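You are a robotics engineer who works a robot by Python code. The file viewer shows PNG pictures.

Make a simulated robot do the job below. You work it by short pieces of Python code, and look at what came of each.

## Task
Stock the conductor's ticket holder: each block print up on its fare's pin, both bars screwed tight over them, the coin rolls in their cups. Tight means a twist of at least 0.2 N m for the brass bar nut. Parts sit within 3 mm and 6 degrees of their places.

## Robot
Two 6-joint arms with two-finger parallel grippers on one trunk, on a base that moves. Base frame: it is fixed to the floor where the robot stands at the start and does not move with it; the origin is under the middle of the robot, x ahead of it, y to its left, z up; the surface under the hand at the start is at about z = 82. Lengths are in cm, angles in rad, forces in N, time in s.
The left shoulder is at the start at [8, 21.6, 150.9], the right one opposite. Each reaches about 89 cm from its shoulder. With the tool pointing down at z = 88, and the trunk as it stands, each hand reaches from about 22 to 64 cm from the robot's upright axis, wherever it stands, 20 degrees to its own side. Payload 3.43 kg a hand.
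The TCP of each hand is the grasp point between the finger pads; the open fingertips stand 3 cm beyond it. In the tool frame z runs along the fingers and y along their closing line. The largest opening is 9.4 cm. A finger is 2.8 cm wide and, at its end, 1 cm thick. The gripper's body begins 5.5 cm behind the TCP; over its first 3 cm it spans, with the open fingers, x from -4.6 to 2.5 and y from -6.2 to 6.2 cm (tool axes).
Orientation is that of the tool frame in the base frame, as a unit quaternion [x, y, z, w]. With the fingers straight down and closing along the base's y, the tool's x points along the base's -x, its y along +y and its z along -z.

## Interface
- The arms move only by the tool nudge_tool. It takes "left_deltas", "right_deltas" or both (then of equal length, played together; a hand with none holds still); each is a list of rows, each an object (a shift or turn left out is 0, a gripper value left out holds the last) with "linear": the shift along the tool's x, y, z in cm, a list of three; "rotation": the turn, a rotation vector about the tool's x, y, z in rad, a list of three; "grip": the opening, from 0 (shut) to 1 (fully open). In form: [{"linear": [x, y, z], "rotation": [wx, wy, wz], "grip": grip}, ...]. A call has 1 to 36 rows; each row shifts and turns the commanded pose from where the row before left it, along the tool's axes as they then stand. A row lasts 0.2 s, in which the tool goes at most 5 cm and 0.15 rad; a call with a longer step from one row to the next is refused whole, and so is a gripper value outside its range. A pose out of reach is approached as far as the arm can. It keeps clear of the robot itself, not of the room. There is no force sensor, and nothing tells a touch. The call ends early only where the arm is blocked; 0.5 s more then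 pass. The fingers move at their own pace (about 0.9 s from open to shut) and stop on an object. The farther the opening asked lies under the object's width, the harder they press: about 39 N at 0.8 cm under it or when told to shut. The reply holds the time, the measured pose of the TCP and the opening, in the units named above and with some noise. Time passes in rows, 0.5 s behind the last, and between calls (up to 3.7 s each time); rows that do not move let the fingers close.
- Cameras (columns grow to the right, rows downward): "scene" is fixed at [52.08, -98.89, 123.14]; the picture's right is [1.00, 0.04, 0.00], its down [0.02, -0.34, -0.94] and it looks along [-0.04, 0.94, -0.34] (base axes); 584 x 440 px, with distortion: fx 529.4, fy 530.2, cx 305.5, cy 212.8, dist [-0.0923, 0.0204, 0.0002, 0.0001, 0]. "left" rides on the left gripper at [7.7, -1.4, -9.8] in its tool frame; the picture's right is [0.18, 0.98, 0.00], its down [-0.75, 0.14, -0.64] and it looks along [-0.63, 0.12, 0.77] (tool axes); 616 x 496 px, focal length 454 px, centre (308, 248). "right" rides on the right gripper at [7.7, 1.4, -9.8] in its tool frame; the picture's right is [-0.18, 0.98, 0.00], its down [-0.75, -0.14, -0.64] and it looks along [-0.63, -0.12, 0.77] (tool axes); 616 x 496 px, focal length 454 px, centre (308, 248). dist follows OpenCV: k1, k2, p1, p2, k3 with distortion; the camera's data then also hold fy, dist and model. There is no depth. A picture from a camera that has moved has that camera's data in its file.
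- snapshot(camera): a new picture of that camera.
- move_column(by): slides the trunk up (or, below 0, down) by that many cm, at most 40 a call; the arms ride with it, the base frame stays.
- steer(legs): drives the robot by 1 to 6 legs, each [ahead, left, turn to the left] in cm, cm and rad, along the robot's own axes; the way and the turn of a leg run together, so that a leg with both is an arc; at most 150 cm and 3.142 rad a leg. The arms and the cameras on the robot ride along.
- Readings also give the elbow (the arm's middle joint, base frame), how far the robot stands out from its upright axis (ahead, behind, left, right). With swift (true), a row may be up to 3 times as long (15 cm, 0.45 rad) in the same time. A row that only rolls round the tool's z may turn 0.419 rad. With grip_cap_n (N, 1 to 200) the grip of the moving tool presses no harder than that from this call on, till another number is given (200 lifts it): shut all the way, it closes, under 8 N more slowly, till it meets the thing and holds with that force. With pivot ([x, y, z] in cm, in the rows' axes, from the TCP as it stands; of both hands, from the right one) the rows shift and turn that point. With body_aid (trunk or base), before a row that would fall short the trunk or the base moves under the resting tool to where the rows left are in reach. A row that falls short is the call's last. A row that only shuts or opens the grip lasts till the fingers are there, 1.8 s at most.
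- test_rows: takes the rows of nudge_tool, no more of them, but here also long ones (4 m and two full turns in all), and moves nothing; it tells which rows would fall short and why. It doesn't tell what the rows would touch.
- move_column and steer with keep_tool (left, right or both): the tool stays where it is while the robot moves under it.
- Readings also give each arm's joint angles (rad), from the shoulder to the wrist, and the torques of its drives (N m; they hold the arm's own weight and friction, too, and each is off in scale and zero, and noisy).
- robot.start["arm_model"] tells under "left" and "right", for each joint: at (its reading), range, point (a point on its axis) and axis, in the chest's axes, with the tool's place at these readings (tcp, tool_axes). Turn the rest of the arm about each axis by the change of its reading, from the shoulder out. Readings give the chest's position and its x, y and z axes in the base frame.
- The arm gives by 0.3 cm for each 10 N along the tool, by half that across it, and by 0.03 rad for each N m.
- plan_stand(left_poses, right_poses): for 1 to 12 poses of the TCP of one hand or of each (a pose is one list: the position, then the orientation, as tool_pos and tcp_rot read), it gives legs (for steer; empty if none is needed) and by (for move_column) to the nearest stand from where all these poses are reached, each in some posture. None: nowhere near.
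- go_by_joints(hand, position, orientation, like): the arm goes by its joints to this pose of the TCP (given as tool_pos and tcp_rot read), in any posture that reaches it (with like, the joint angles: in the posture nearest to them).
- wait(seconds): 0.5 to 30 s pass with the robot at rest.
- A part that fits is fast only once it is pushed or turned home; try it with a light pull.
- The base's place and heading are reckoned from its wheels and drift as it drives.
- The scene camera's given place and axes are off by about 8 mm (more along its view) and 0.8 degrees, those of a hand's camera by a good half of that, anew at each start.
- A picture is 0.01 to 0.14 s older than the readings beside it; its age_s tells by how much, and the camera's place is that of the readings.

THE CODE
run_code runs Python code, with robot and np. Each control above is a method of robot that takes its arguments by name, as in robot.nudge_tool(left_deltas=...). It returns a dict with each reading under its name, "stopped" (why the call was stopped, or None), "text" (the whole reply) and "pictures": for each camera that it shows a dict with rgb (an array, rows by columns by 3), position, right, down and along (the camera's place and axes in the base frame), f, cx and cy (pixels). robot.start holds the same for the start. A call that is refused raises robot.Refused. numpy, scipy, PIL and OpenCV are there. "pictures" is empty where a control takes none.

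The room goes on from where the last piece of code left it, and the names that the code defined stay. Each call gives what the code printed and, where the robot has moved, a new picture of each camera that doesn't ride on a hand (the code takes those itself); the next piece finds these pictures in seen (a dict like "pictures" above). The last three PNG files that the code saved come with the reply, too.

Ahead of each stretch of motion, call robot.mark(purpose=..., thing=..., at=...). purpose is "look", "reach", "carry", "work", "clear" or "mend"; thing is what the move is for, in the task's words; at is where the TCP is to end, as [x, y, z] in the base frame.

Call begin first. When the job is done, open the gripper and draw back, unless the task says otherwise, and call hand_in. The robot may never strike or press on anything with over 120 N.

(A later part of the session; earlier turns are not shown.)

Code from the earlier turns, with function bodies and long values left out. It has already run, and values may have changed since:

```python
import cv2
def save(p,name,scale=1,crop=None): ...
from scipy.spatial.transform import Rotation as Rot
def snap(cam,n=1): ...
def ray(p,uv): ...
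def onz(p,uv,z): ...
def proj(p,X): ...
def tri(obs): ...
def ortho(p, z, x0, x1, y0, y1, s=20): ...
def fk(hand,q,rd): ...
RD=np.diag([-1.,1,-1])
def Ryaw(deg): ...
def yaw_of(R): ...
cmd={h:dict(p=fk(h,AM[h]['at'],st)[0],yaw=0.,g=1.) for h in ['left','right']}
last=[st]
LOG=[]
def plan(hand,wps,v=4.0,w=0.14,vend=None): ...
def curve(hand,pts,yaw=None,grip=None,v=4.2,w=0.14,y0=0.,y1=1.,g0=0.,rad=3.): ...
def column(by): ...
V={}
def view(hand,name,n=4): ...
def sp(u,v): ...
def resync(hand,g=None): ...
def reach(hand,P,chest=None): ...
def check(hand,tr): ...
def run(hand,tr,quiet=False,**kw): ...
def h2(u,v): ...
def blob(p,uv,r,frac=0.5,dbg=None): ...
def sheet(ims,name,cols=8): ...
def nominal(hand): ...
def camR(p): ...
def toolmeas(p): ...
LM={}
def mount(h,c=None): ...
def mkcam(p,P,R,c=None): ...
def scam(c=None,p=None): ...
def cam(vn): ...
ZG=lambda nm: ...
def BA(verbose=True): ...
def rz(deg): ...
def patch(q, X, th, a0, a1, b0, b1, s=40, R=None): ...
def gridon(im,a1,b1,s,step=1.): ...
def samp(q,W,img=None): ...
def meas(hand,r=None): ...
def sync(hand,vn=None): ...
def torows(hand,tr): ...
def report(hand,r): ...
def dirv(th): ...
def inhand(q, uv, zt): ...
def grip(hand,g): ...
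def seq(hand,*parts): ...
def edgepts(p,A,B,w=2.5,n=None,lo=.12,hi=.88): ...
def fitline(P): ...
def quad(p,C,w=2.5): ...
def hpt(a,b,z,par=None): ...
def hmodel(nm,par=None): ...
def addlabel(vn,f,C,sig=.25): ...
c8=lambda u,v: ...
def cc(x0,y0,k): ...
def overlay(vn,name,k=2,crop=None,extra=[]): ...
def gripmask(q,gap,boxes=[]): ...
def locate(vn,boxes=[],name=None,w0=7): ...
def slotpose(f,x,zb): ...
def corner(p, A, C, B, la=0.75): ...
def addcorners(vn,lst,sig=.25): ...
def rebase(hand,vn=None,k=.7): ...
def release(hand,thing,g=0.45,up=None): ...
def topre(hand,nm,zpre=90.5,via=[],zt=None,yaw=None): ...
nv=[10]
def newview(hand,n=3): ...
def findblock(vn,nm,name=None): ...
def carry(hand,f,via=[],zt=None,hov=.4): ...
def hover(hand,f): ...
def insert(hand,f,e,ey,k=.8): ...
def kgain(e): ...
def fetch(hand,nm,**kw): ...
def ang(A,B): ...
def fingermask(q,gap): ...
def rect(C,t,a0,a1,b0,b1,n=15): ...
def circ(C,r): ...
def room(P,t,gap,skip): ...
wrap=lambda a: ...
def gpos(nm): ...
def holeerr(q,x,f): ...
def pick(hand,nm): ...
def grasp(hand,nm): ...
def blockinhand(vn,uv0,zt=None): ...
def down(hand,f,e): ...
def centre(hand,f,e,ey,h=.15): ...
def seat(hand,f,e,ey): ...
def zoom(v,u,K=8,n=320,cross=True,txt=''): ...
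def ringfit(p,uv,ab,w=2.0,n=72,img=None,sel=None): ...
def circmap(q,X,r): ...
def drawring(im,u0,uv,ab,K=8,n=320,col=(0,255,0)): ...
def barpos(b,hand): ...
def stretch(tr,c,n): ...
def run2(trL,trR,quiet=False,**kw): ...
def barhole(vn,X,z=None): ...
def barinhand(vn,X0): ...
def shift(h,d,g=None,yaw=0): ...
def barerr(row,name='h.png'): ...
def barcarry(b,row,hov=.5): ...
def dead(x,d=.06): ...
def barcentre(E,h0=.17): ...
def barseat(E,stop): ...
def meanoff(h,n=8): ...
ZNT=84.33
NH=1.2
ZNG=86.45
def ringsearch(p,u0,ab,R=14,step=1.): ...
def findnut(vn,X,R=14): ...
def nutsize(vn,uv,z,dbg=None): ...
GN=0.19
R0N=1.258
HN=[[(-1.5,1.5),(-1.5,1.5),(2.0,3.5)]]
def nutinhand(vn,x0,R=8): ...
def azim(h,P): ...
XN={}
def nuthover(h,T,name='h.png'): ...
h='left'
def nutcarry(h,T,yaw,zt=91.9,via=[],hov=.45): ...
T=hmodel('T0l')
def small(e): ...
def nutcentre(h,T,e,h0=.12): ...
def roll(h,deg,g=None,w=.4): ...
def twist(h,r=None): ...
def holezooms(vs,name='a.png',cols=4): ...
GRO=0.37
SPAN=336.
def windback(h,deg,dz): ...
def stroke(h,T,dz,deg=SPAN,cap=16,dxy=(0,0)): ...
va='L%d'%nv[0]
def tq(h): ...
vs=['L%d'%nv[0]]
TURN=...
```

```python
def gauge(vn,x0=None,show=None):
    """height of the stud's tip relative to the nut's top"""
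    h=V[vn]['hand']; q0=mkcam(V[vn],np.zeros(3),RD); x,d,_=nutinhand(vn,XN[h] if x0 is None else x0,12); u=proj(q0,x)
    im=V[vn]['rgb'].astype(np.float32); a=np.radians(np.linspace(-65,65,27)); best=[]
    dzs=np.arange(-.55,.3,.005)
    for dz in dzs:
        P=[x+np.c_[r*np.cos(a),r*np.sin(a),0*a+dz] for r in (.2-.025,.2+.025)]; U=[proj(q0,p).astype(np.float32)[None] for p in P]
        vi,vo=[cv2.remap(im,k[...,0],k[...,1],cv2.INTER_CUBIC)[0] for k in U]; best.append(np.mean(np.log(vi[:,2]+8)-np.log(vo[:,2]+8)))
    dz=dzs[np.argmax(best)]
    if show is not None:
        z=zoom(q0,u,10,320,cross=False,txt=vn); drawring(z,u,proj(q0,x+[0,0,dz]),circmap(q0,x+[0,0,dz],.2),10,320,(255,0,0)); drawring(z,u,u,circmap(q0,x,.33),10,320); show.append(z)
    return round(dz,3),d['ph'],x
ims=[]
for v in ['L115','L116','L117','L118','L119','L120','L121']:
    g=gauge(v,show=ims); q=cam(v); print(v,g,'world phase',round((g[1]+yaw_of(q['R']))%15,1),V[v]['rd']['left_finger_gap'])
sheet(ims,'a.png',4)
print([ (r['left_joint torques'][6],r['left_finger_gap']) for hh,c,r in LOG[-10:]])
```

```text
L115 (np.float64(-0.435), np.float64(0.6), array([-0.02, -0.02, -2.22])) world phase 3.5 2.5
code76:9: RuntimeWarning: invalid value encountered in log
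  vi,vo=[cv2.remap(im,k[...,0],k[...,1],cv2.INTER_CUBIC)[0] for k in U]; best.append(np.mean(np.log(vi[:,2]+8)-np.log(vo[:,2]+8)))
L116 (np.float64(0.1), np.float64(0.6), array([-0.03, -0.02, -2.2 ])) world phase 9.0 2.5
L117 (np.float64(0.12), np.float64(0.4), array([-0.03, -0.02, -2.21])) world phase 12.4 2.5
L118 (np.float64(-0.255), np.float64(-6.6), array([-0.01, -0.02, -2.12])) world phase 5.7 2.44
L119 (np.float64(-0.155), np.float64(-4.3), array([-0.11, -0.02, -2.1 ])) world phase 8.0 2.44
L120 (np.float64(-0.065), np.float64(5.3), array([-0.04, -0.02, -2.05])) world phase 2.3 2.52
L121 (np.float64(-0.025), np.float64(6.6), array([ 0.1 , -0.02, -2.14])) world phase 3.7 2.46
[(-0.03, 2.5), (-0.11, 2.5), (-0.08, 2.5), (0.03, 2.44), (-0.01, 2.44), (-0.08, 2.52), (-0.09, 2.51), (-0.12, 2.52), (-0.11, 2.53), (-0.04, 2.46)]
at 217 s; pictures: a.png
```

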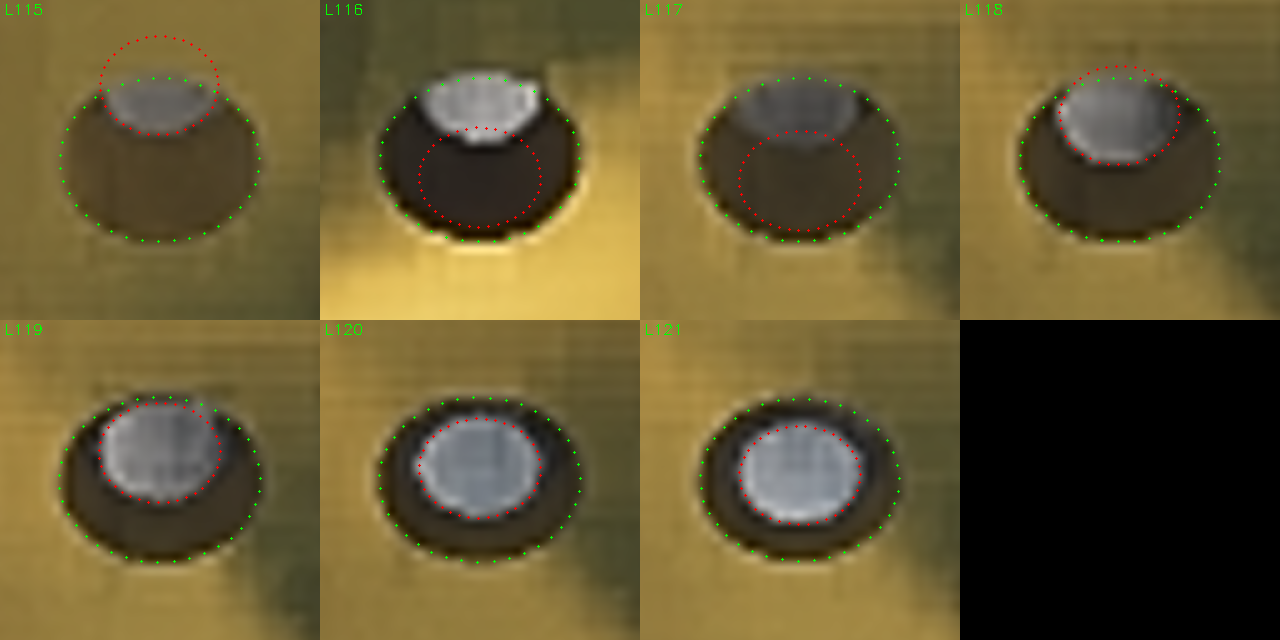

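```python
def gauge(vn,x0=None,show=None):
    h=V[vn]['hand']; q0=mkcam(V[vn],np.zeros(3),RD); x,d,_=nutinhand(vn,XN[h] if x0 is None else x0,12); u=proj(q0,x)
    im=V[vn]['rgb'].astype(np.float32); a=np.radians(np.linspace(-55,55,23)); best=[]; dzs=np.arange(-.55,.12,.005)
    for dz in dzs:
        P=[x+np.c_[r*np.cos(a),r*np.sin(a),0*a+dz] for r in (.2-.025,.2+.025)]; U=[proj(q0,p).astype(np.float32)[None] for p in P]
        vi,vo=[np.clip(cv2.remap(im,k[...,0],k[...,1],cv2.INTER_CUBIC)[0],0,255) for k in U]; best.append(np.mean(vi[:,2]-vo[:,2]))
    dz=dzs[np.argmax(best)]
    if show is not None:
        z=zoom(q0,u,10,320,cross=False,txt=vn); drawring(z,u,proj(q0,x+[0,0,dz]),circmap(q0,x+[0,0,dz],.2),10,320,(255,0,0)); drawring(z,u,u,circmap(q0,x,.33),10,320); show.append(z)
    return round(float(dz),3),float(d['ph']),x
def nutstate(h,show=None):
    vn=newview(h); q=locate(vn,HN); dz,ph,x=gauge(vn,show=show); XN[h]=x; y=yaw_of(q['R'])
    print('  gauge',dz,'phase in hand',ph,'hand yaw',round(y,2),'world phase',round((ph+y)%15,1),'x',x); return dz,ph,y
print(last[0]['text'].split('left joints allow')[-1][:60])
run(h,grip(h,GN)+grip(h,GN),quiet=True,grip_cap_n=200); twist(h); nutstate(h)
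run(h,roll(h,-1.4,w=.01),quiet=True); twist(h); nutstate(h)
```

```text
a turn about the tool's z of: [0.0, -5.934]
trunk travel le
  roll torque 0.01 lag deg -0.26 elbow 6.25 gap 2.4 q7 -2.934 t 217.3
L122 edge pts 116 {'50': 18, '5': 44, '60': 23, '10': 31} med err 0.09 out 3 shift [ 0.05  0.02 -0.01] [-0.   -0.05 -0.06]
  gauge -0.035 phase in hand 6.6 hand yaw 177.03 world phase 3.6 x [ 0.09 -0.02 -2.13]
  roll torque -0.21 lag deg 0.2 elbow 6.53 gap 2.4 q7 -2.951 t 218.1
L123 edge pts 118 {'50': 20, '5': 44, '60': 23, '10': 31} med err 0.09 out 1 shift [ 0.03  0.02 -0.01] [ 0.01 -0.1   0.02]
  gauge -0.04 phase in hand 7.5 hand yaw 176.17 world phase 3.7 x [ 0.07 -0.02 -2.13]
at 218 s; pictures: scene
```

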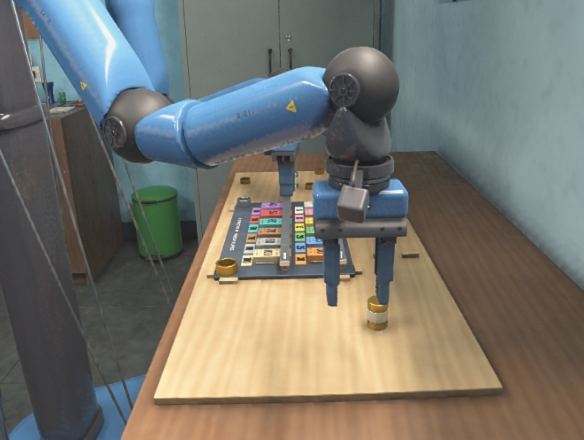

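```python
run(h,roll(h,-1.8,w=.012),quiet=True); twist(h); nutstate(h)
```

```text
roll torque -0.26 lag deg 0.37 elbow 5.67 gap 2.4 q7 -2.979 t 218.8
L124 edge pts 119 {'50': 21, '5': 44, '60': 23, '10': 31} med err 0.11 out 4 shift [ 0.08  0.03 -0.03] [ 0.02 -0.02  0.05]
  gauge -0.035 phase in hand -6.1 hand yaw 174.6 world phase 3.5 x [ 0.08 -0.02 -2.18]
at 219 s; pictures: scene
```

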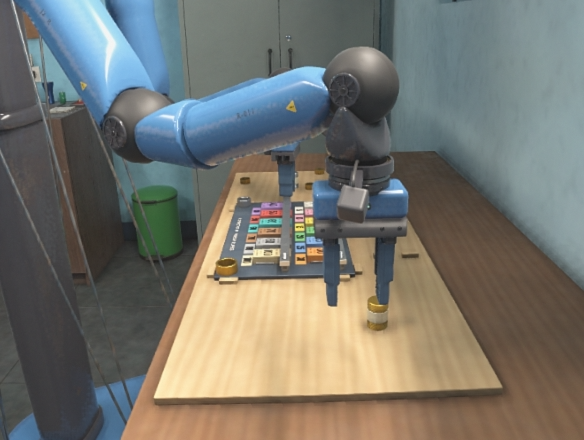

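```python
for i in range(3):
    last[0]=robot.wait(seconds=0.5); twist(h)
nutstate(h)
free=[r['left_joint torques'][6] for hh,c,r in LOG if hh=='left'][:60]; print(np.mean(free),np.std(free))
```

```text
roll torque -0.26 lag deg 0.14 elbow 5.64 gap 2.4 q7 -2.983 t 219.3
  roll torque -0.23 lag deg 0.09 elbow 5.56 gap 2.4 q7 -2.985 t 219.8
  roll torque -0.16 lag deg 0.09 elbow 5.67 gap 2.4 q7 -2.985 t 220.3
L125 edge pts 117 {'50': 20, '5': 44, '60': 23, '10': 30} med err 0.11 out 2 shift [ 0.07 -0.03  0.03] [ 0.03 -0.07 -0.08]
  gauge -0.035 phase in hand -5.8 hand yaw 174.18 world phase 3.4 x [ 0.07 -0.02 -2.17]
-0.02266666666666667 0.03754404820415023
at 220 s; pictures: scene
```

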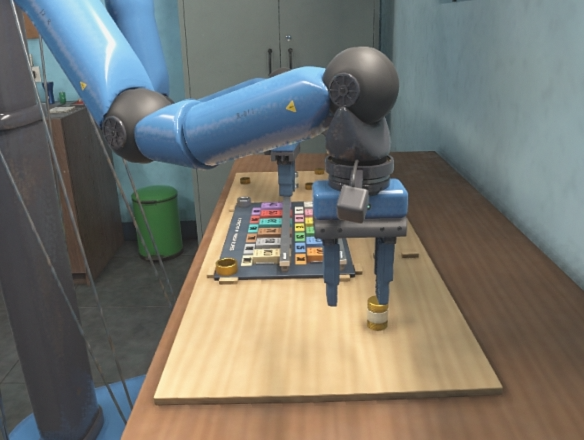

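```python
run(h,seq(h,lambda:grip(h,GRO),lambda:roll(h,60),lambda:grip(h,0.)),quiet=True); twist(h); nutstate(h)
for i in range(4):
    run(h,roll(h,-6,w=.055),quiet=True); twist(h); nutstate(h)
    if abs(tq(h))>.5: break
```

```text
roll torque -0.06 lag deg -0.08 elbow 6.44 gap 2.48 q7 -1.937 t 222.5
L126 edge pts 50 {'10': 18, '5': 20, '15': 12} med err 0.06 out 0 shift [-0.01  0.07 -0.07] [ 0.02  0.01 -0.06]
  gauge -0.035 phase in hand -5.9 hand yaw -125.94 world phase 3.2 x [-0.13 -0.03 -2.07]
  roll torque -0.42 lag deg 0.55 elbow 6.84 gap 2.48 q7 -2.03 t 223.3
L127 edge pts 83 {'40': 3, '10': 30, '5': 26, '15': 24} med err 0.07 out 0 shift [-0.04  0.07 -0.12] [ 0.01  0.05 -0.08]
  gauge -0.035 phase in hand -5.7 hand yaw -131.34 world phase 13.0 x [-0.13 -0.03 -2.07]
  roll torque -0.27 lag deg 0.61 elbow 6.77 gap 2.52 q7 -2.135 t 223.9
L128 edge pts 141 {'15': 47, '20': 12, '40': 6, '5': 28, '10': 46, '50': 2} med err 0.07 out 3 shift [-0.06  0.05  0.01] [0.12 0.03 0.04]
  gauge -0.035 phase in hand -0.5 hand yaw -137.21 world phase 12.3 x [-0.17 -0.02 -2.08]
  roll torque -0.2 lag deg 0.27 elbow 6.72 gap 2.44 q7 -2.246 t 224.6
L129 edge pts 163 {'15': 46, '20': 23, '40': 11, '5': 34, '10': 48, '50': 1} med err 0.05 out 2 shift [-0.03  0.1  -0.01] [0.1  0.03 0.09]
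  gauge -0.04 phase in hand 5.7 hand yaw -143.46 world phase 12.2 x [-0.15 -0.03 -2.04]
  roll torque -0.12 lag deg 0.02 elbow 7.17 gap 2.4 q7 -2.354 t 225.5
L130 edge pts 164 {'20': 11, '15': 43, '40': 19, '5': 44, '10': 47} med err 0.06 out 3 shift [ 0.    0.1  -0.02] [ 0.05 -0.03  0.04]
  gauge -0.04 phase in hand -3.1 hand yaw -149.72 world phase 12.2 x [-0.08 -0.02 -2.07]
at 225 s; pictures: scene
```

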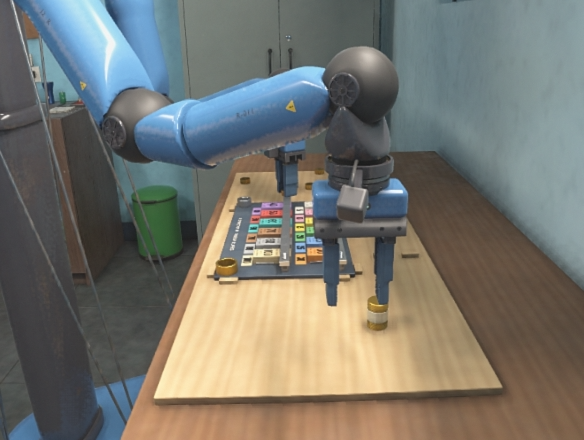

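```python
def tonut(h,N,yaw,thing,zt=91.9,via=[]):
    c=cmd[h]; robot.mark(purpose='clear',thing='brass bar nut',at=(c['p']+[0,0,2]).tolist()); run(h,grip(h,.425),quiet=True)
    c=cmd[h]['p']; robot.mark(purpose='reach',thing=thing,at=[N[0],N[1],ZNG])
    run(h,curve(h,[[c[0],c[1],max(zt,c[2]+.1)]]+via+[[N[0],N[1],zt],[N[0],N[1],88.8]],yaw=yaw,y0=.08,y1=.8,rad=1.8))
    vn=newview(h); H,x,uv,a=findnut(vn,N,R=20); save(np.hstack([V[vn]['rgb'][:480],a]),'p.png'); return H,x
def nutgrasp(h,H,x):
    c=cmd[h]; d=rz(c['yaw'])@small(np.r_[x[:2],0])
    run(h,curve(h,[c['p']+d+[0,0,-(-2.15-x[2])]],v=2),quiet=True)
    vn=newview(h); x,dd,a=nutinhand(vn,[0,0,-2.2],16); print('open',x,dd); save(a,'g.png')
    if abs(x[0])>.45 or abs(x[1])>.4 or dd['med']>.02 or not -2.5<x[2]<-1.9: raise RuntimeError('nut not in place')
    s=rz(cmd[h]['yaw'])@small(np.array([x[0],0,0])) if abs(x[0])>.07 else np.zeros(3)
    pre=[lambda:shift(h,s),lambda:grip(h,.425)] if s.any() else []
    r=run(h,seq(h,*pre,lambda:grip(h,0.)),quiet=True)
    vn=newview(h); XN[h],dd,a=nutinhand(vn,[x[0]*.3,0,x[2]],10); print('held',XN[h],dd,r[h+'_finger_gap']); save(a,'g.png')
    if not 2.3<r[h+'_finger_gap']<2.65: raise RuntimeError('grip')
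LM['n1']=np.array([47.44,26.55,ZNT]); LM['n2']=np.array([49.52,40.37,ZNT])
H,x=tonut(h,LM['n1'],-11,'second brass bar nut')
```

```text
left t 231.0 stop None cmd [47.44 26.55 88.8 ] -11.0 err [ 0.04 -0.04  0.01] rot [-0.04 -0.1  -0.2 ] gap 3.99 chest 139.11
   q [0.127, 0.127, 0.0, 1.74, 0.002, -1.866, -0.321] tq [0.6, 11.04, 0.15, 6.32, 0.06, 0.12, -0.03]
L131 nut [47.49 26.5  84.33] moved [ 0.05 -0.05  0.  ] in hand [ 0.   -0.03 -4.48] scale 1.005 0.06
at 231 s; pictures: scene, p.png
```

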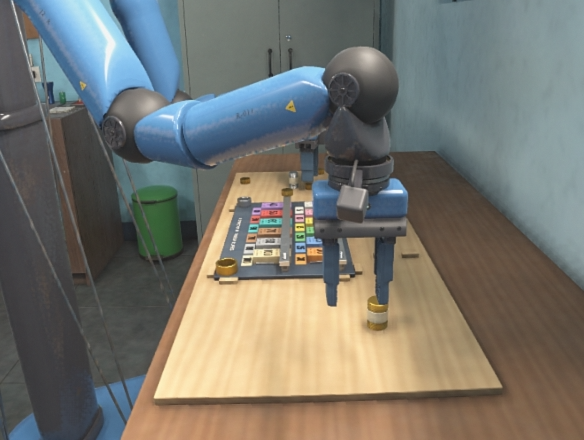

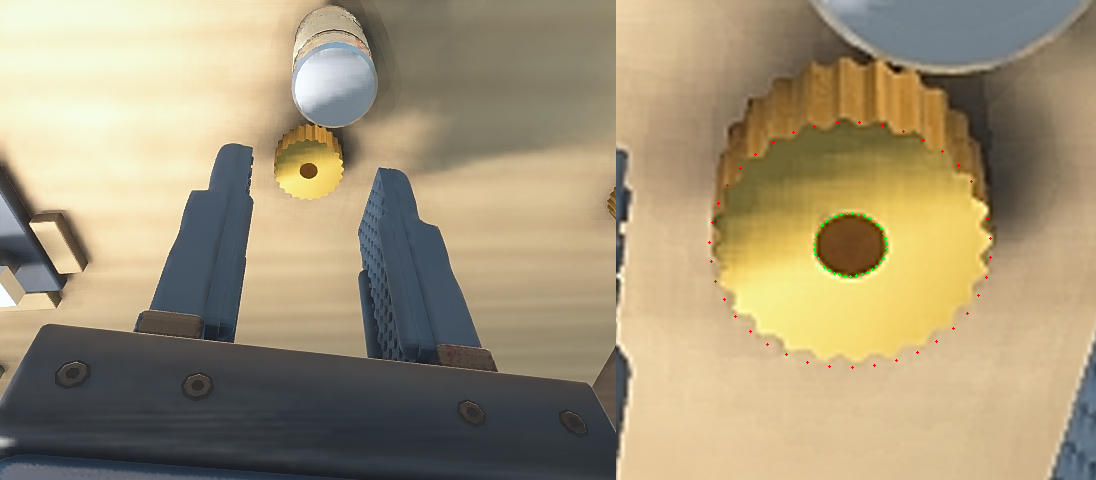

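```python
def nutcarry(h,T,yaw,zt=91.9,via=[],hov=.45,y0=.15):
    P=T+[0,0,hov+NH]-rz(yaw)@XN[h]; c=cmd[h]['p']
    robot.mark(purpose='carry',thing='brass bar nut, onto its stud',at=(P-[0,0,hov+.7]).tolist())
    run(h,curve(h,[[c[0],c[1],zt]]+via+[[P[0],P[1],max(zt,P[2]+.5)],P],yaw=yaw,y0=y0,y1=.93,rad=1.8))
nutgrasp(h,H,x)
T=hmodel('T1l'); nutcarry(h,T,azim(h,T)+168,y0=.2); e=nuthover(h,T)
```

```text
open [-0.02 -0.02 -2.24] {'r0': np.float64(1.258), 'dx': np.float64(0.011), 'dy': np.float64(-0.001), 'amp': np.float64(0.043), 'ph': np.float64(-2.2), 'med': np.float64(0.009)}
held [-0.   -0.01 -2.2 ] {'r0': np.float64(1.2577), 'dx': np.float64(0.008), 'dy': np.float64(0.005), 'amp': np.float64(0.044), 'ph': np.float64(-2.1), 'med': np.float64(0.007)} 2.41
left t 237.8 stop None cmd [51.99 13.03 91.03] 157.05 err [-0.13 -0.3  -0.11] rot [ 0.19  0.18 -0.12] gap 2.41 chest 139.11
   q [-0.199, 0.276, 0.0, 1.609, -0.003, -1.888, 2.937] tq [0.52, 13.73, 0.33, 6.58, 0.08, 0.15, -0.05]
L134 edge pts 107 {'15': 14, '40': 1, '5': 18, '10': 37, '60': 20, '50': 17} med err 0.08 out 3 shift [-0.05  0.11 -0.03] [-0.    0.    0.16]
  nut in hand [ 0.   -0.01 -2.22] ph -1.8 fit 0.008 | nut bottom - stud tip [-0.17 -0.15  0.35] | axis-stud [-0.16 -0.17] tilt [0.2  0.17]
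at 238 s; pictures: scene, g.png, h.png
```

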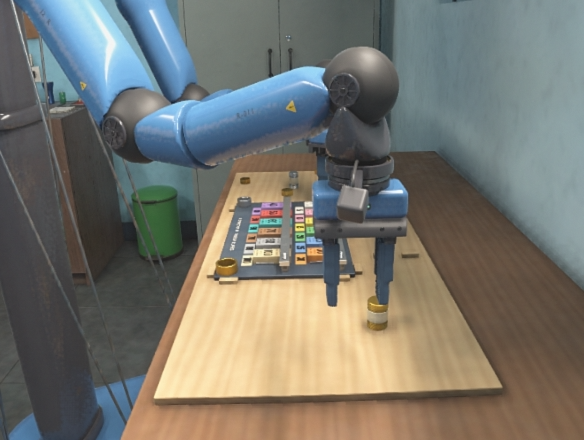

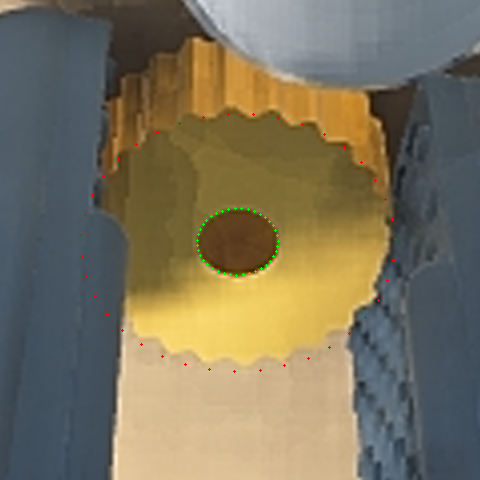

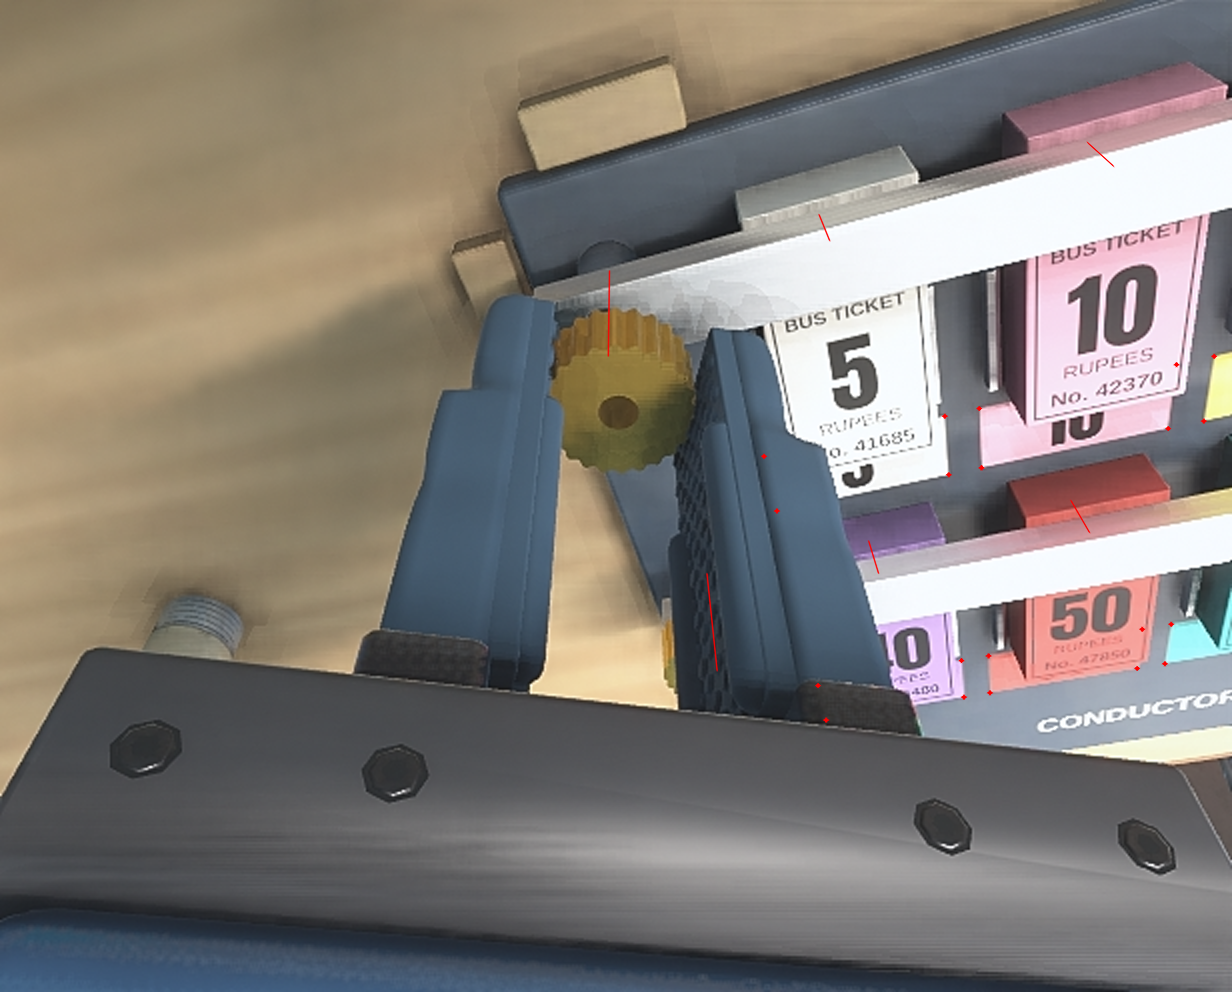

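```python
def nutset(h,T,e):
    for i in range(3):
        if np.hypot(*e[:2])<.11 and e[2]<.4: break
        e=nutcentre(h,T,e,.14)
    else:
        if np.hypot(*e[:2])>=.11: raise RuntimeError('not centred')
    s=-small(e)*.9; c=cmd[h]['p']
    run(h,plan(h,[(c+s-[0,0,.05],None,None,.2),(c+s-[0,0,e[2]+.4],None,None,.22)]),quiet=True); e=nuthover(h,T); twist(h)
    if e[2]>-.22: raise RuntimeError('nut stands on the tip')
    run(h,plan(h,[(cmd[h]['p']-[0,0,e[2]+.87],None,None,.22)]),quiet=True); e=nuthover(h,T); twist(h); return e
e=nutset(h,T,e); ims=[]; print(gauge('L%d'%nv[0],show=ims)); sheet(ims,'a.png',1)
```

```text
L135 edge pts 101 {'15': 14, '40': 1, '5': 19, '10': 37, '60': 20, '50': 10} med err 0.08 out 3 shift [-0.04  0.14 -0.02] [ 0.   -0.03  0.18]
  nut in hand [ 0.01 -0.01 -2.22] ph -1.8 fit 0.007 | nut bottom - stud tip [ 0.05 -0.02  0.23] | axis-stud [ 0.05 -0.03] tilt [0.15 0.11]
L136 edge pts 80 {'50': 3, '5': 21, '60': 18, '10': 38} med err 0.07 out 5 shift [ 0.01  0.05 -0.06] [ 0.05 -0.02  0.08]
  nut in hand [ 0.01 -0.01 -2.24] ph -1.8 fit 0.007 | nut bottom - stud tip [-0.06  0.05 -0.35] | axis-stud [-0.05  0.03] tilt [0.07 0.11]
  roll torque -0.07 lag deg -0.2 elbow 6.05 gap 2.41 q7 2.93 t 239.4
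L137 edge pts 74 {'5': 19, '60': 16, '10': 39} med err 0.08 out 5 shift [-0.04  0.1  -0.03] [0.01 0.04 0.14]
  nut in hand [ 0.02 -0.01 -2.25] ph -1.7 fit 0.008 | nut bottom - stud tip [-0.04  0.01 -0.78] | axis-stud [-0.01 -0.01] tilt [0.09 0.26]
  roll torque -0.02 lag deg -0.25 elbow 5.81 gap 2.41 q7 2.93 t 240.1
(-0.435, -1.7, array([ 0.02, -0.01, -2.25]))
at 240 s; pictures: scene, h.png, a.png
```

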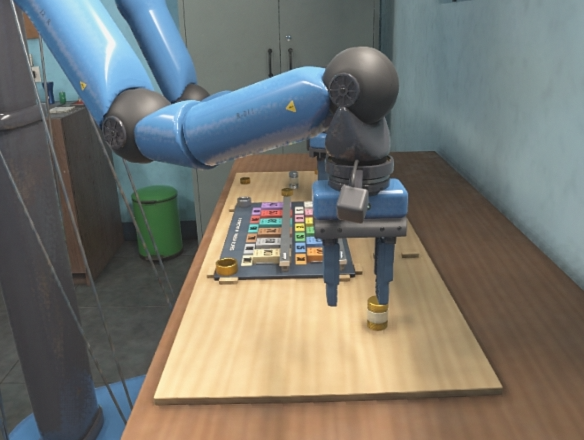

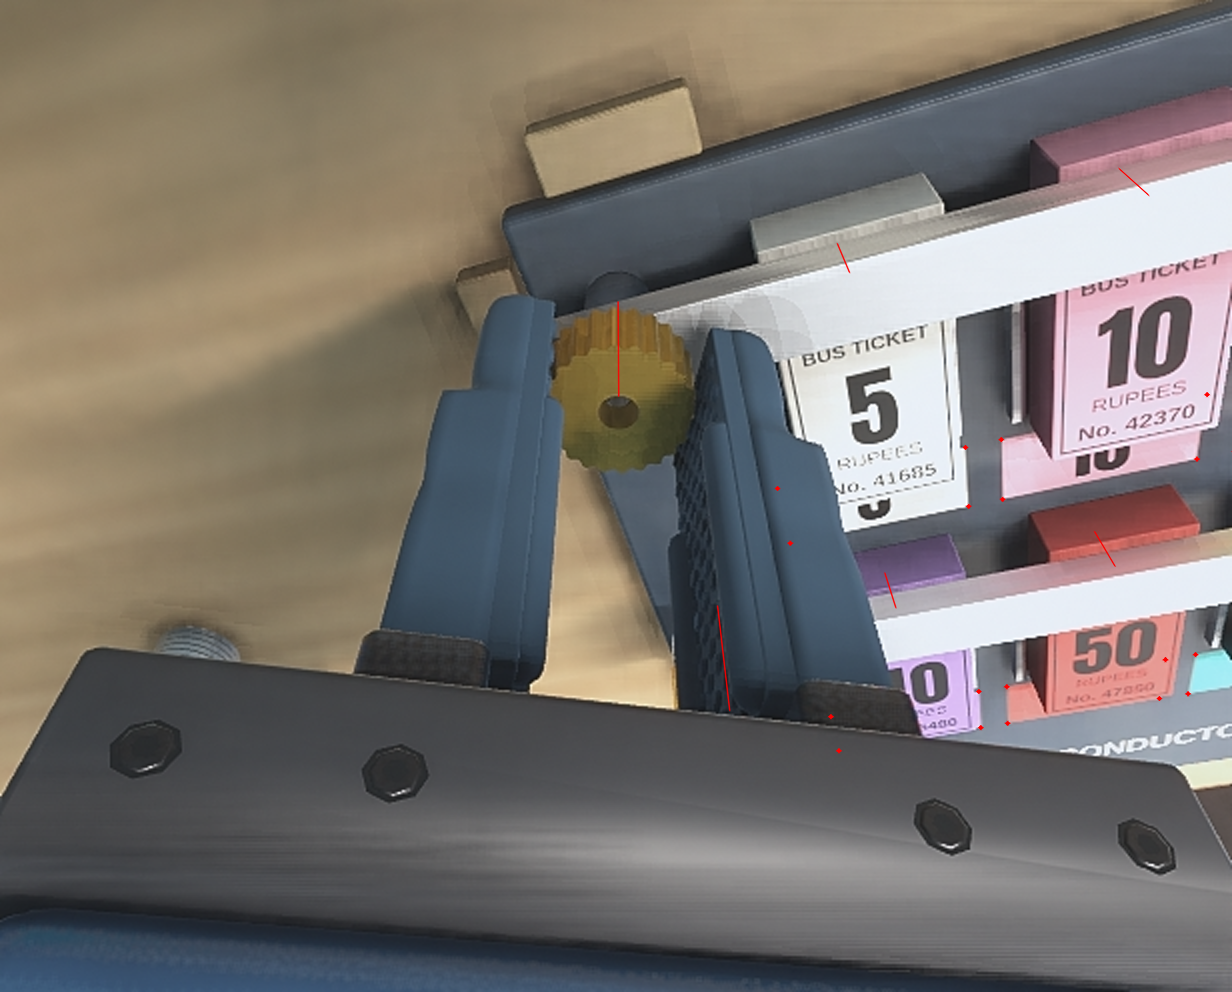

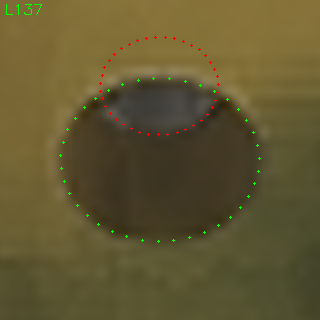

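```python
def turnrows(h,deg,dz=0.):
    c=cmd[h]; P=c['p']+[0,0,dz]; n=int(np.ceil(np.radians(deg-8)/.415))
    return [(P,c['yaw']-8,c['g'])]+[(P.copy(),c['yaw']-8-(deg-8)*k/n,c['g']) for k in range(1,n+1)]
def stroke(h,T,dz,deg=SPAN,start=None):
    back=(azim(h,T)+168 if start is None else start)-cmd[h]['yaw']
    tr=seq(h,lambda:grip(h,GRO),lambda:windback(h,back,dz),lambda:grip(h,0.),lambda:roll(h,-deg,w=.415))
    r=run(h,tr,quiet=True); twist(h); return r
def rundown(h,T):
    robot.mark(purpose='work',thing='brass bar nut, screw it down',at=(cmd[h]['p']-[0,0,.4]).tolist()); ims=[]
    run(h,turnrows(h,SPAN,-.07),quiet=True); twist(h); g=nutstate(h,ims)[0]
    if g<-.39: sheet(ims,'a.png',1); raise RuntimeError('thread not caught')
    for i in range(3):
        dz=float(np.clip(XN[h][2]+2.17+.05,-.2,.1))-.09 if i else -.02
        dz=-.09+float(np.clip(XN[h][2]+2.15,-.08,.08)) if i else -.02
        stroke(h,T,dz); g2=nutstate(h,ims)[0]
        if g2-g<.05: sheet(ims,'a.png',4); raise RuntimeError('no advance')
        g=g2
    sheet(ims,'a.png',4); return g
g=rundown(h,T)
```

```text
roll torque -0.11 lag deg -0.4 elbow 5.41 gap 2.4 q7 -2.939 t 243.6
L138 edge pts 43 {'10': 17, '15': 26} med err 0.13 out 4 shift [-0.01 -0.02  0.  ] [ 0.02 -0.02  0.04]
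  gauge 0.115 phase in hand -0.7 hand yaw -179.27 world phase 0.0 x [-0.02 -0.01 -2.2 ]
  roll torque 0.06 lag deg -0.07 elbow 8.94 gap 2.46 q7 -2.932 t 252.0
L139 edge pts 47 {'10': 14, '5': 2, '15': 31} med err 0.2 out 2 shift [0.01 0.04 0.02] [ 0.1  -0.02 -0.01]
  gauge -0.25 phase in hand -7.2 hand yaw -179.0 world phase 8.8 x [ 0.02 -0.01 -2.1 ]
Traceback (most recent call last):
  File "code84", line 20, in <module>
    g=rundown(h,T)
  File "code84", line 17, in rundown
    if g2-g<.05: sheet(ims,'a.png',4); raise RuntimeError('no advance')
                                       ^^^^^^^^^^^^^^^^^^^^^^^^^^^^^^^^
RuntimeError: no advance
at 252 s; pictures: scene, a.png
```

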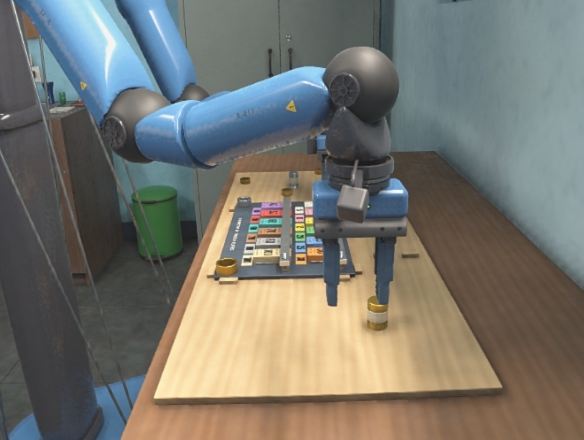

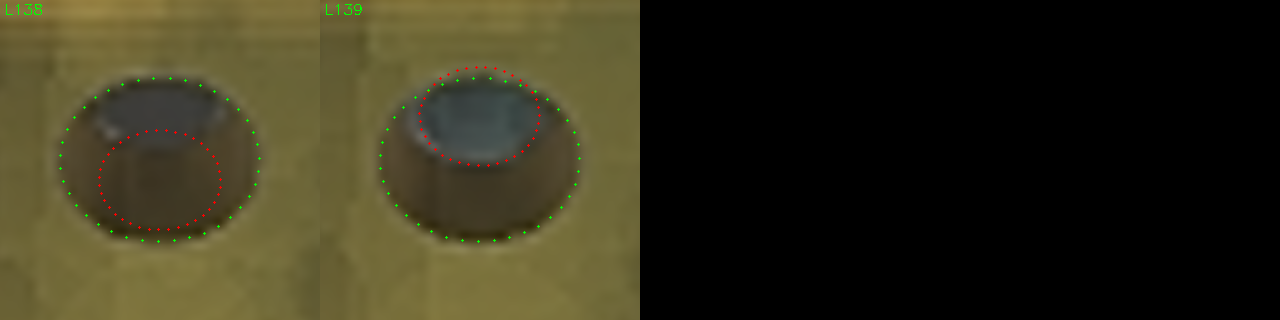

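```python
def gauge(vn,x0=None,show=None,rng=(-.55,.04)):
    h=V[vn]['hand']; q0=mkcam(V[vn],np.zeros(3),RD); x,d,_=nutinhand(vn,XN[h] if x0 is None else x0,12); u=proj(q0,x)
    im=V[vn]['rgb'].astype(np.float32); a=np.radians(np.linspace(-50,50,23)); best=[]; dzs=np.arange(*rng,.005)
    for dz in dzs:
        P=[x+np.c_[r*np.cos(a),r*np.sin(a),0*a+dz] for r in (.2-.025,.2+.025)]; U=[proj(q0,p).astype(np.float32)[None] for p in P]
        vi,vo=[np.clip(cv2.remap(im,k[...,0],k[...,1],cv2.INTER_CUBIC)[0],0,255) for k in U]; best.append(np.mean(vi[:,2]-vo[:,2]))
    dz=dzs[np.argmax(best)]
    if show is not None:
        z=zoom(q0,u,10,320,cross=False,txt=vn); drawring(z,u,proj(q0,x+[0,0,dz]),circmap(q0,x+[0,0,dz],.2),10,320,(255,0,0)); drawring(z,u,u,circmap(q0,x,.33),10,320); show.append(z)
    return round(float(dz),3),float(d['ph']),x
print([gauge(v)[0] for v in ('L116','L117','L137','L138','L139')])
def more(h,T,g,n,ims):
    for i in range(n):
        stroke(h,T,-.09+float(np.clip(XN[h][2]+2.15,-.08,.08))); g2=nutstate(h,ims)[0]
        if g2-g<.04: sheet(ims,'a.png',4); raise RuntimeError('no advance')
        g=g2
    sheet(ims,'a.png',4); return g
g=more(h,T,-.25,2,[])
```

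```text
[-0.395, -0.36, -0.435, -0.33, -0.25]
  roll torque -0.08 lag deg -0.39 elbow 6.97 gap 2.42 q7 -2.939 t 260.1
L140 edge pts 42 {'10': 14, '15': 28} med err 0.19 out 4 shift [-0.09 -0.03 -0.06] [ 0.11 -0.01  0.01]
  gauge -0.17 phase in hand 0.3 hand yaw -179.29 world phase 1.0 x [ 0.05 -0.01 -2.27]
  roll torque -0.05 lag deg -0.04 elbow 7.21 gap 2.46 q7 -2.932 t 268.1
L141 edge pts 46 {'10': 15, '5': 1, '15': 30} med err 0.2 out 2 shift [-0.05 -0.02  0.04] [ 0.1  -0.01 -0.02]
  gauge -0.075 phase in hand -6.1 hand yaw -179.0 world phase 9.9 x [ 0.02 -0.01 -2.21]
at 268 s; pictures: scene, a.png
```

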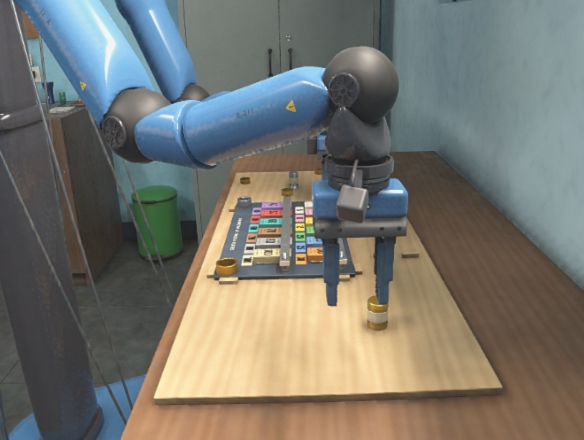

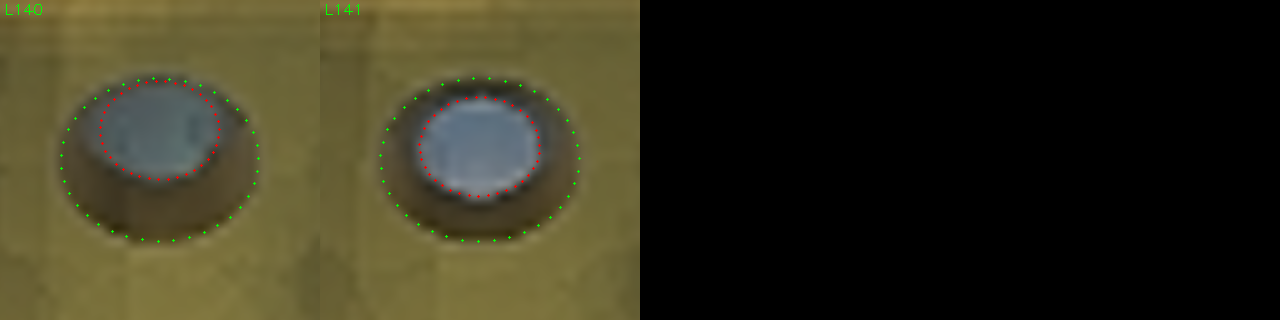

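```python
def finish(h,T,g):
    need=float(np.clip((-.035-g)*3600,60,220)); start=min(cmd[h]['yaw']+need+130,azim(h,T)+168); print('to seat about',need)
    stroke(h,T,-.06+float(np.clip(XN[h][2]+2.15,-.08,.08)),deg=need+10,start=start); ims=[]; dz,ph,y=nutstate(h,ims); w0=ph+y; slip=0; peak=abs(tq(h))
    while slip<30 and cmd[h]['yaw']-11>azim(h,T)-170:
        run(h,roll(h,-10,w=.09),quiet=True); twist(h); dz,ph,y=nutstate(h); m=(w0-(ph+y)+2)%15-2; w0=ph+y; peak=max(peak,abs(tq(h)))
        slip=slip+10-m if m<7.5 or peak>.2 else 0; print('   nut turned',round(m,1),'slip',round(slip,1),'peak',peak)
    sheet(ims,'a.png',1); return slip,peak,dz
print(finish(h,T,g))
```

```text
to seat about 143.99999999999997
  roll torque -0.15 lag deg 0.31 elbow 5.77 gap 2.47 q7 -0.833 t 274.7
L142 edge pts 138 {'10': 56, '5': 56, '15': 26} med err 0.08 out 0 shift [-0.08  0.05  0.08] [-0.03  0.03  0.08]
  gauge -0.03 phase in hand 1.6 hand yaw -58.53 world phase 3.1 x [ 0.06 -0.03 -2.07]
  roll torque -0.1 lag deg 0.32 elbow 6.33 gap 2.46 q7 -1.005 t 275.9
L143 edge pts 114 {'10': 52, '5': 54, '15': 8} med err 0.09 out 0 shift [-0.06  0.04 -0.01] [ 0.03  0.02 -0.05]
  gauge -0.04 phase in hand -3.3 hand yaw -68.66 world phase 3.0 x [-0.17 -0.03 -2.04]
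   nut turned 0.0 slip 10.0 peak 0.15
  roll torque -0.33 lag deg 0.51 elbow 6.17 gap 2.4 q7 -1.18 t 276.7
L144 edge pts 79 {'10': 31, '5': 48} med err 0.08 out 0 shift [-0.04  0.04  0.01] [0.03 0.02 0.04]
  gauge -0.03 phase in hand 6.3 hand yaw -78.38 world phase 2.9 x [ 0.01 -0.03 -2.02]
   nut turned 0.1 slip 19.9 peak 0.33
  roll torque -0.47 lag deg 0.92 elbow 5.3 gap 2.46 q7 -1.347 t 277.4
L145 edge pts 67 {'10': 20, '5': 47} med err 0.1 out 0 shift [-0.09  0.04 -0.03] [ 0.04  0.02 -0.01]
  gauge -0.02 phase in hand 0.7 hand yaw -87.99 world phase 2.7 x [ 0.09 -0.03 -2.01]
   nut turned 0.2 slip 29.6 peak 0.47
  roll torque -0.29 lag deg 0.51 elbow 5.8 gap 2.47 q7 -1.527 t 278.1
L146 edge pts 36 {'5': 36} med err 0.15 out 1 shift [-0.06  0.04 -0.03] [ 0.03  0.01 -0.01]
  gauge -0.04 phase in hand -3.7 hand yaw -98.42 world phase 2.9 x [-0.02 -0.03 -1.98]
   nut turned -0.2 slip 39.8 peak 0.47
(np.float64(39.8072424919751), 0.47, -0.04)
at 278 s; pictures: scene, a.png
```

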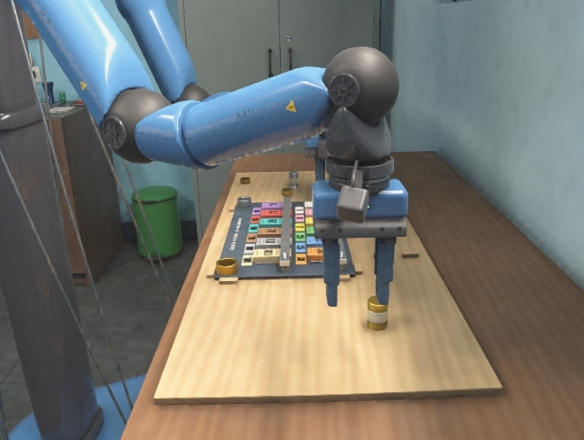

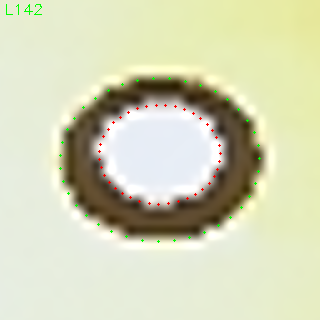

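```python
o=meanoff(h,10); print(o); cmd[h]['p']=cmd[h]['p']+.5*o
H,x=tonut(h,LM['n3'],10,'third brass bar nut',zt=91.6)
```

```text
[ 0.01 -0.11  0.11]
left t 283.3 stop None cmd [30.4 31.7 88.8] 10.0 err [-0.13  0.16  0.07] rot [-0.07  0.03 -0.01] gap 4.0 chest 139.04
   q [0.435, -0.293, 0.0, 2.171, 0.002, -1.88, -0.26] tq [-0.43, 3.67, 0.25, 6.37, -0.11, -0.03, 0.01]
L147 nut [30.37 31.62 84.33] moved [-0.03 -0.08  0.  ] in hand [ 0.08 -0.31 -4.55] scale 1.017 0.07
at 283 s; pictures: scene, p.png
```

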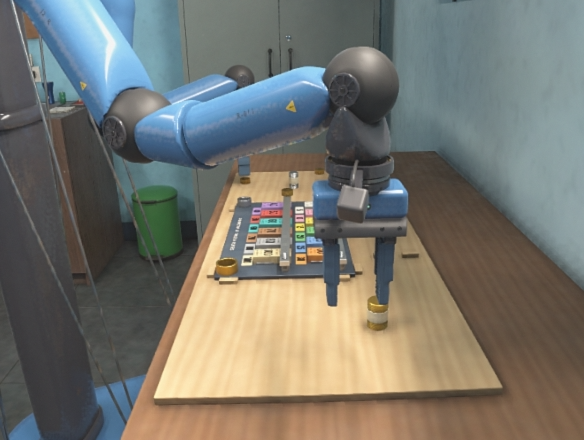

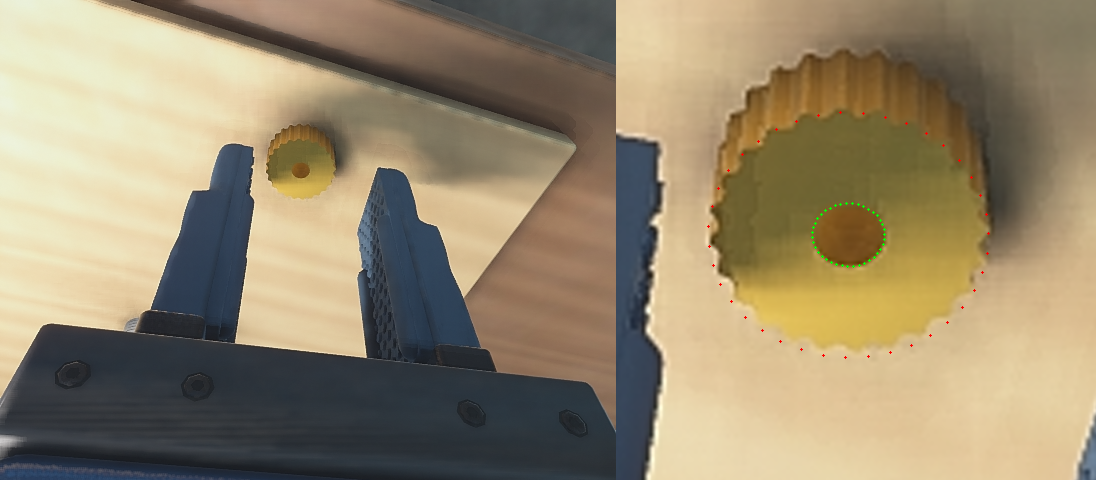

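```python
nutgrasp(h,H,x)
T=hmodel('T0r'); nutcarry(h,T,azim(h,T)+168,zt=91.7,y0=.06); e=nuthover(h,T)
print(last[0]['right_elbow'],last[0]['left_elbow'])
```

```text
open [-0.02  0.11 -2.06] {'r0': np.float64(1.258), 'dx': np.float64(0.001), 'dy': np.float64(0.005), 'amp': np.float64(0.041), 'ph': np.float64(-2.2), 'med': np.float64(0.011)}
held [-0.52 -0.1  -1.44] {'r0': np.float64(1.2636), 'dx': np.float64(-0.078), 'dy': np.float64(0.003), 'amp': np.float64(0.033), 'ph': np.float64(-2.0), 'med': np.float64(0.036)} 2.44
left t 289.0 stop None cmd [ 44.61 -20.7   90.27] 118.89 err [ 0.03 -0.11  0.18] rot [-0.03  0.02  0.15] gap 2.44 chest 138.96
   q [-0.859, 0.621, 0.0, 1.04, 0.002, -1.663, 2.936] tq [-0.64, 17.45, 0.2, 5.69, 0.07, -0.1, -0.05]
L150 edge pts 124 {'30': 30, '80': 19, '20': 22, '25': 53} med err 0.05 out 2 shift [-0.08 -0.04  0.03] [ 0.02  0.07 -0.03]
  nut in hand [ 0.26  0.04 -2.36] ph -0.7 fit 0.015 | nut bottom - stud tip [-0.55  0.47 -0.26] | axis-stud [-0.38  0.27] tilt [-0.01  0.13]
[27.54, -32.07, 110.28] [23.86, 3.44, 111.95]
at 289 s; pictures: scene, g.png, h.png
```

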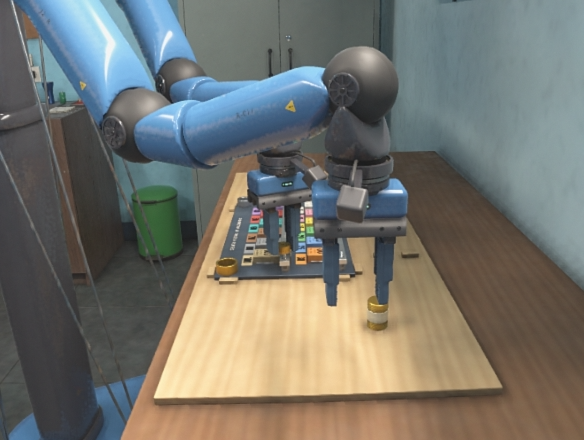

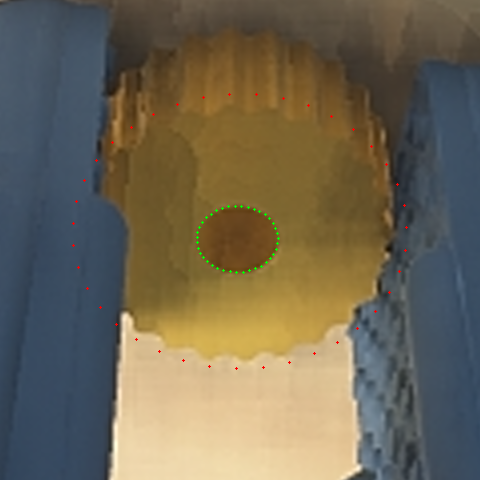

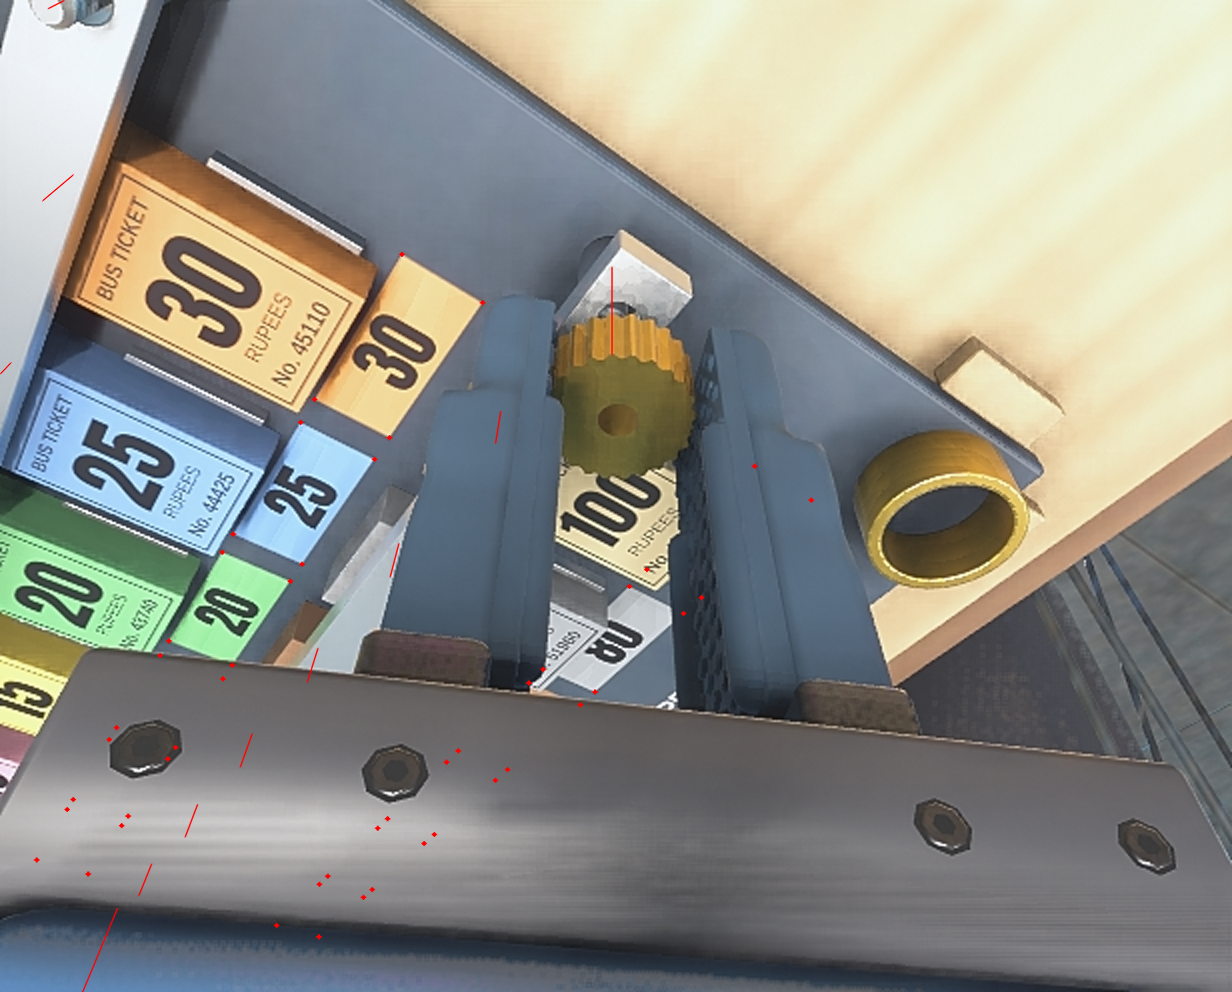

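```python
def nutpose(vn,x0,p0=0.,show=None):
    """top centre and pitch (about the closing line) of the held nut from its hole, top rim and lower rim"""
    q=mkcam(V[vn],np.zeros(3),RD); im=V[vn]['rgb'].astype(np.float32); x0=np.array(x0,float)
    u1=ringsearch(V[vn],proj(q,x0),circmap(q,x0,.33),12); uv,sc,er=ringfit(V[vn],u1,circmap(q,x0,.33),w=1.5)
    a=np.linspace(0,2*np.pi,288,endpoint=False); a=a[np.abs(np.sin(a))<.78]; ab=a[np.cos(a)<0]
    def score(z,pit,ph):
        x=onz(q,uv,z); R=Rot.from_euler('y',pit,degrees=True).as_matrix(); s=0
        for aa,dz,w in ((a,0,1),(ab,-NH,1)):
            r=R0N+.045*np.cos(24*(aa-np.radians(ph))); v=[]
            for dr in (-.03,.03):
                U=proj(q,x+np.c_[(r+dr)*np.cos(aa),(r+dr)*np.sin(aa),0*aa+dz]@R.T).astype(np.float32)[None]; v.append(cv2.remap(im,U[...,0],U[...,1],cv2.INTER_LINEAR)[0])
            s+=w*np.sqrt(np.linalg.norm(v[0]-v[1],axis=1)).sum()
        return s
    G=[(score(z,pit,ph),z,pit,ph) for z in np.arange(-2.5,-1.8,.07) for pit in np.arange(p0-16,p0+16.1,2) for ph in np.arange(-7.5,7.5,2.5)]; b=max(G)
    G=[(score(z,pit,ph),z,pit,ph) for z in b[1]+np.arange(-.08,.081,.02) for pit in b[2]+np.arange(-2,2.1,.5) for ph in b[3]+np.arange(-1.5,1.6,.5)]; s,z,pit,ph=max(G)
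    x=onz(q,uv,z); R=Rot.from_euler('y',pit,degrees=True).as_matrix()
    if show is not None:
        u=proj(q,[0,0,-2.5]); zi=zoom(q,u,5,560,cross=False,txt=vn)
        for aa,dz in ((a,0),(ab,-NH)):
            r=R0N+.045*np.cos(24*(aa-np.radians(ph)))
            for P in (proj(q,x+np.c_[r*np.cos(aa),r*np.sin(aa),0*aa+dz]@R.T)-u)*5+280: cv2.circle(zi,(int(P[0]),int(P[1])),1,(255,0,0),-1)
        show.append(zi)
    return x,pit,x+R@[0,0,-NH],ph
ims=[]
for v in ('L134','L149','L150'): print(v,nutpose(v,[0.1,0,-2.15],show=ims))
sheet(ims,'a.png',3)
```

```text
L134 (array([ 0.  , -0.02, -2.22]), np.float64(0.0), array([ 0.  , -0.02, -3.42]), np.float64(-2.0))
L149 (array([ 0.01, -0.02, -2.08]), np.float64(0.0), array([ 0.01, -0.02, -3.28]), np.float64(-2.0))
L150 (array([ 0.04, -0.02, -2.06]), np.float64(2.0), array([-0.  , -0.02, -3.26]), np.float64(-0.5))
at 289 s; pictures: a.png
```

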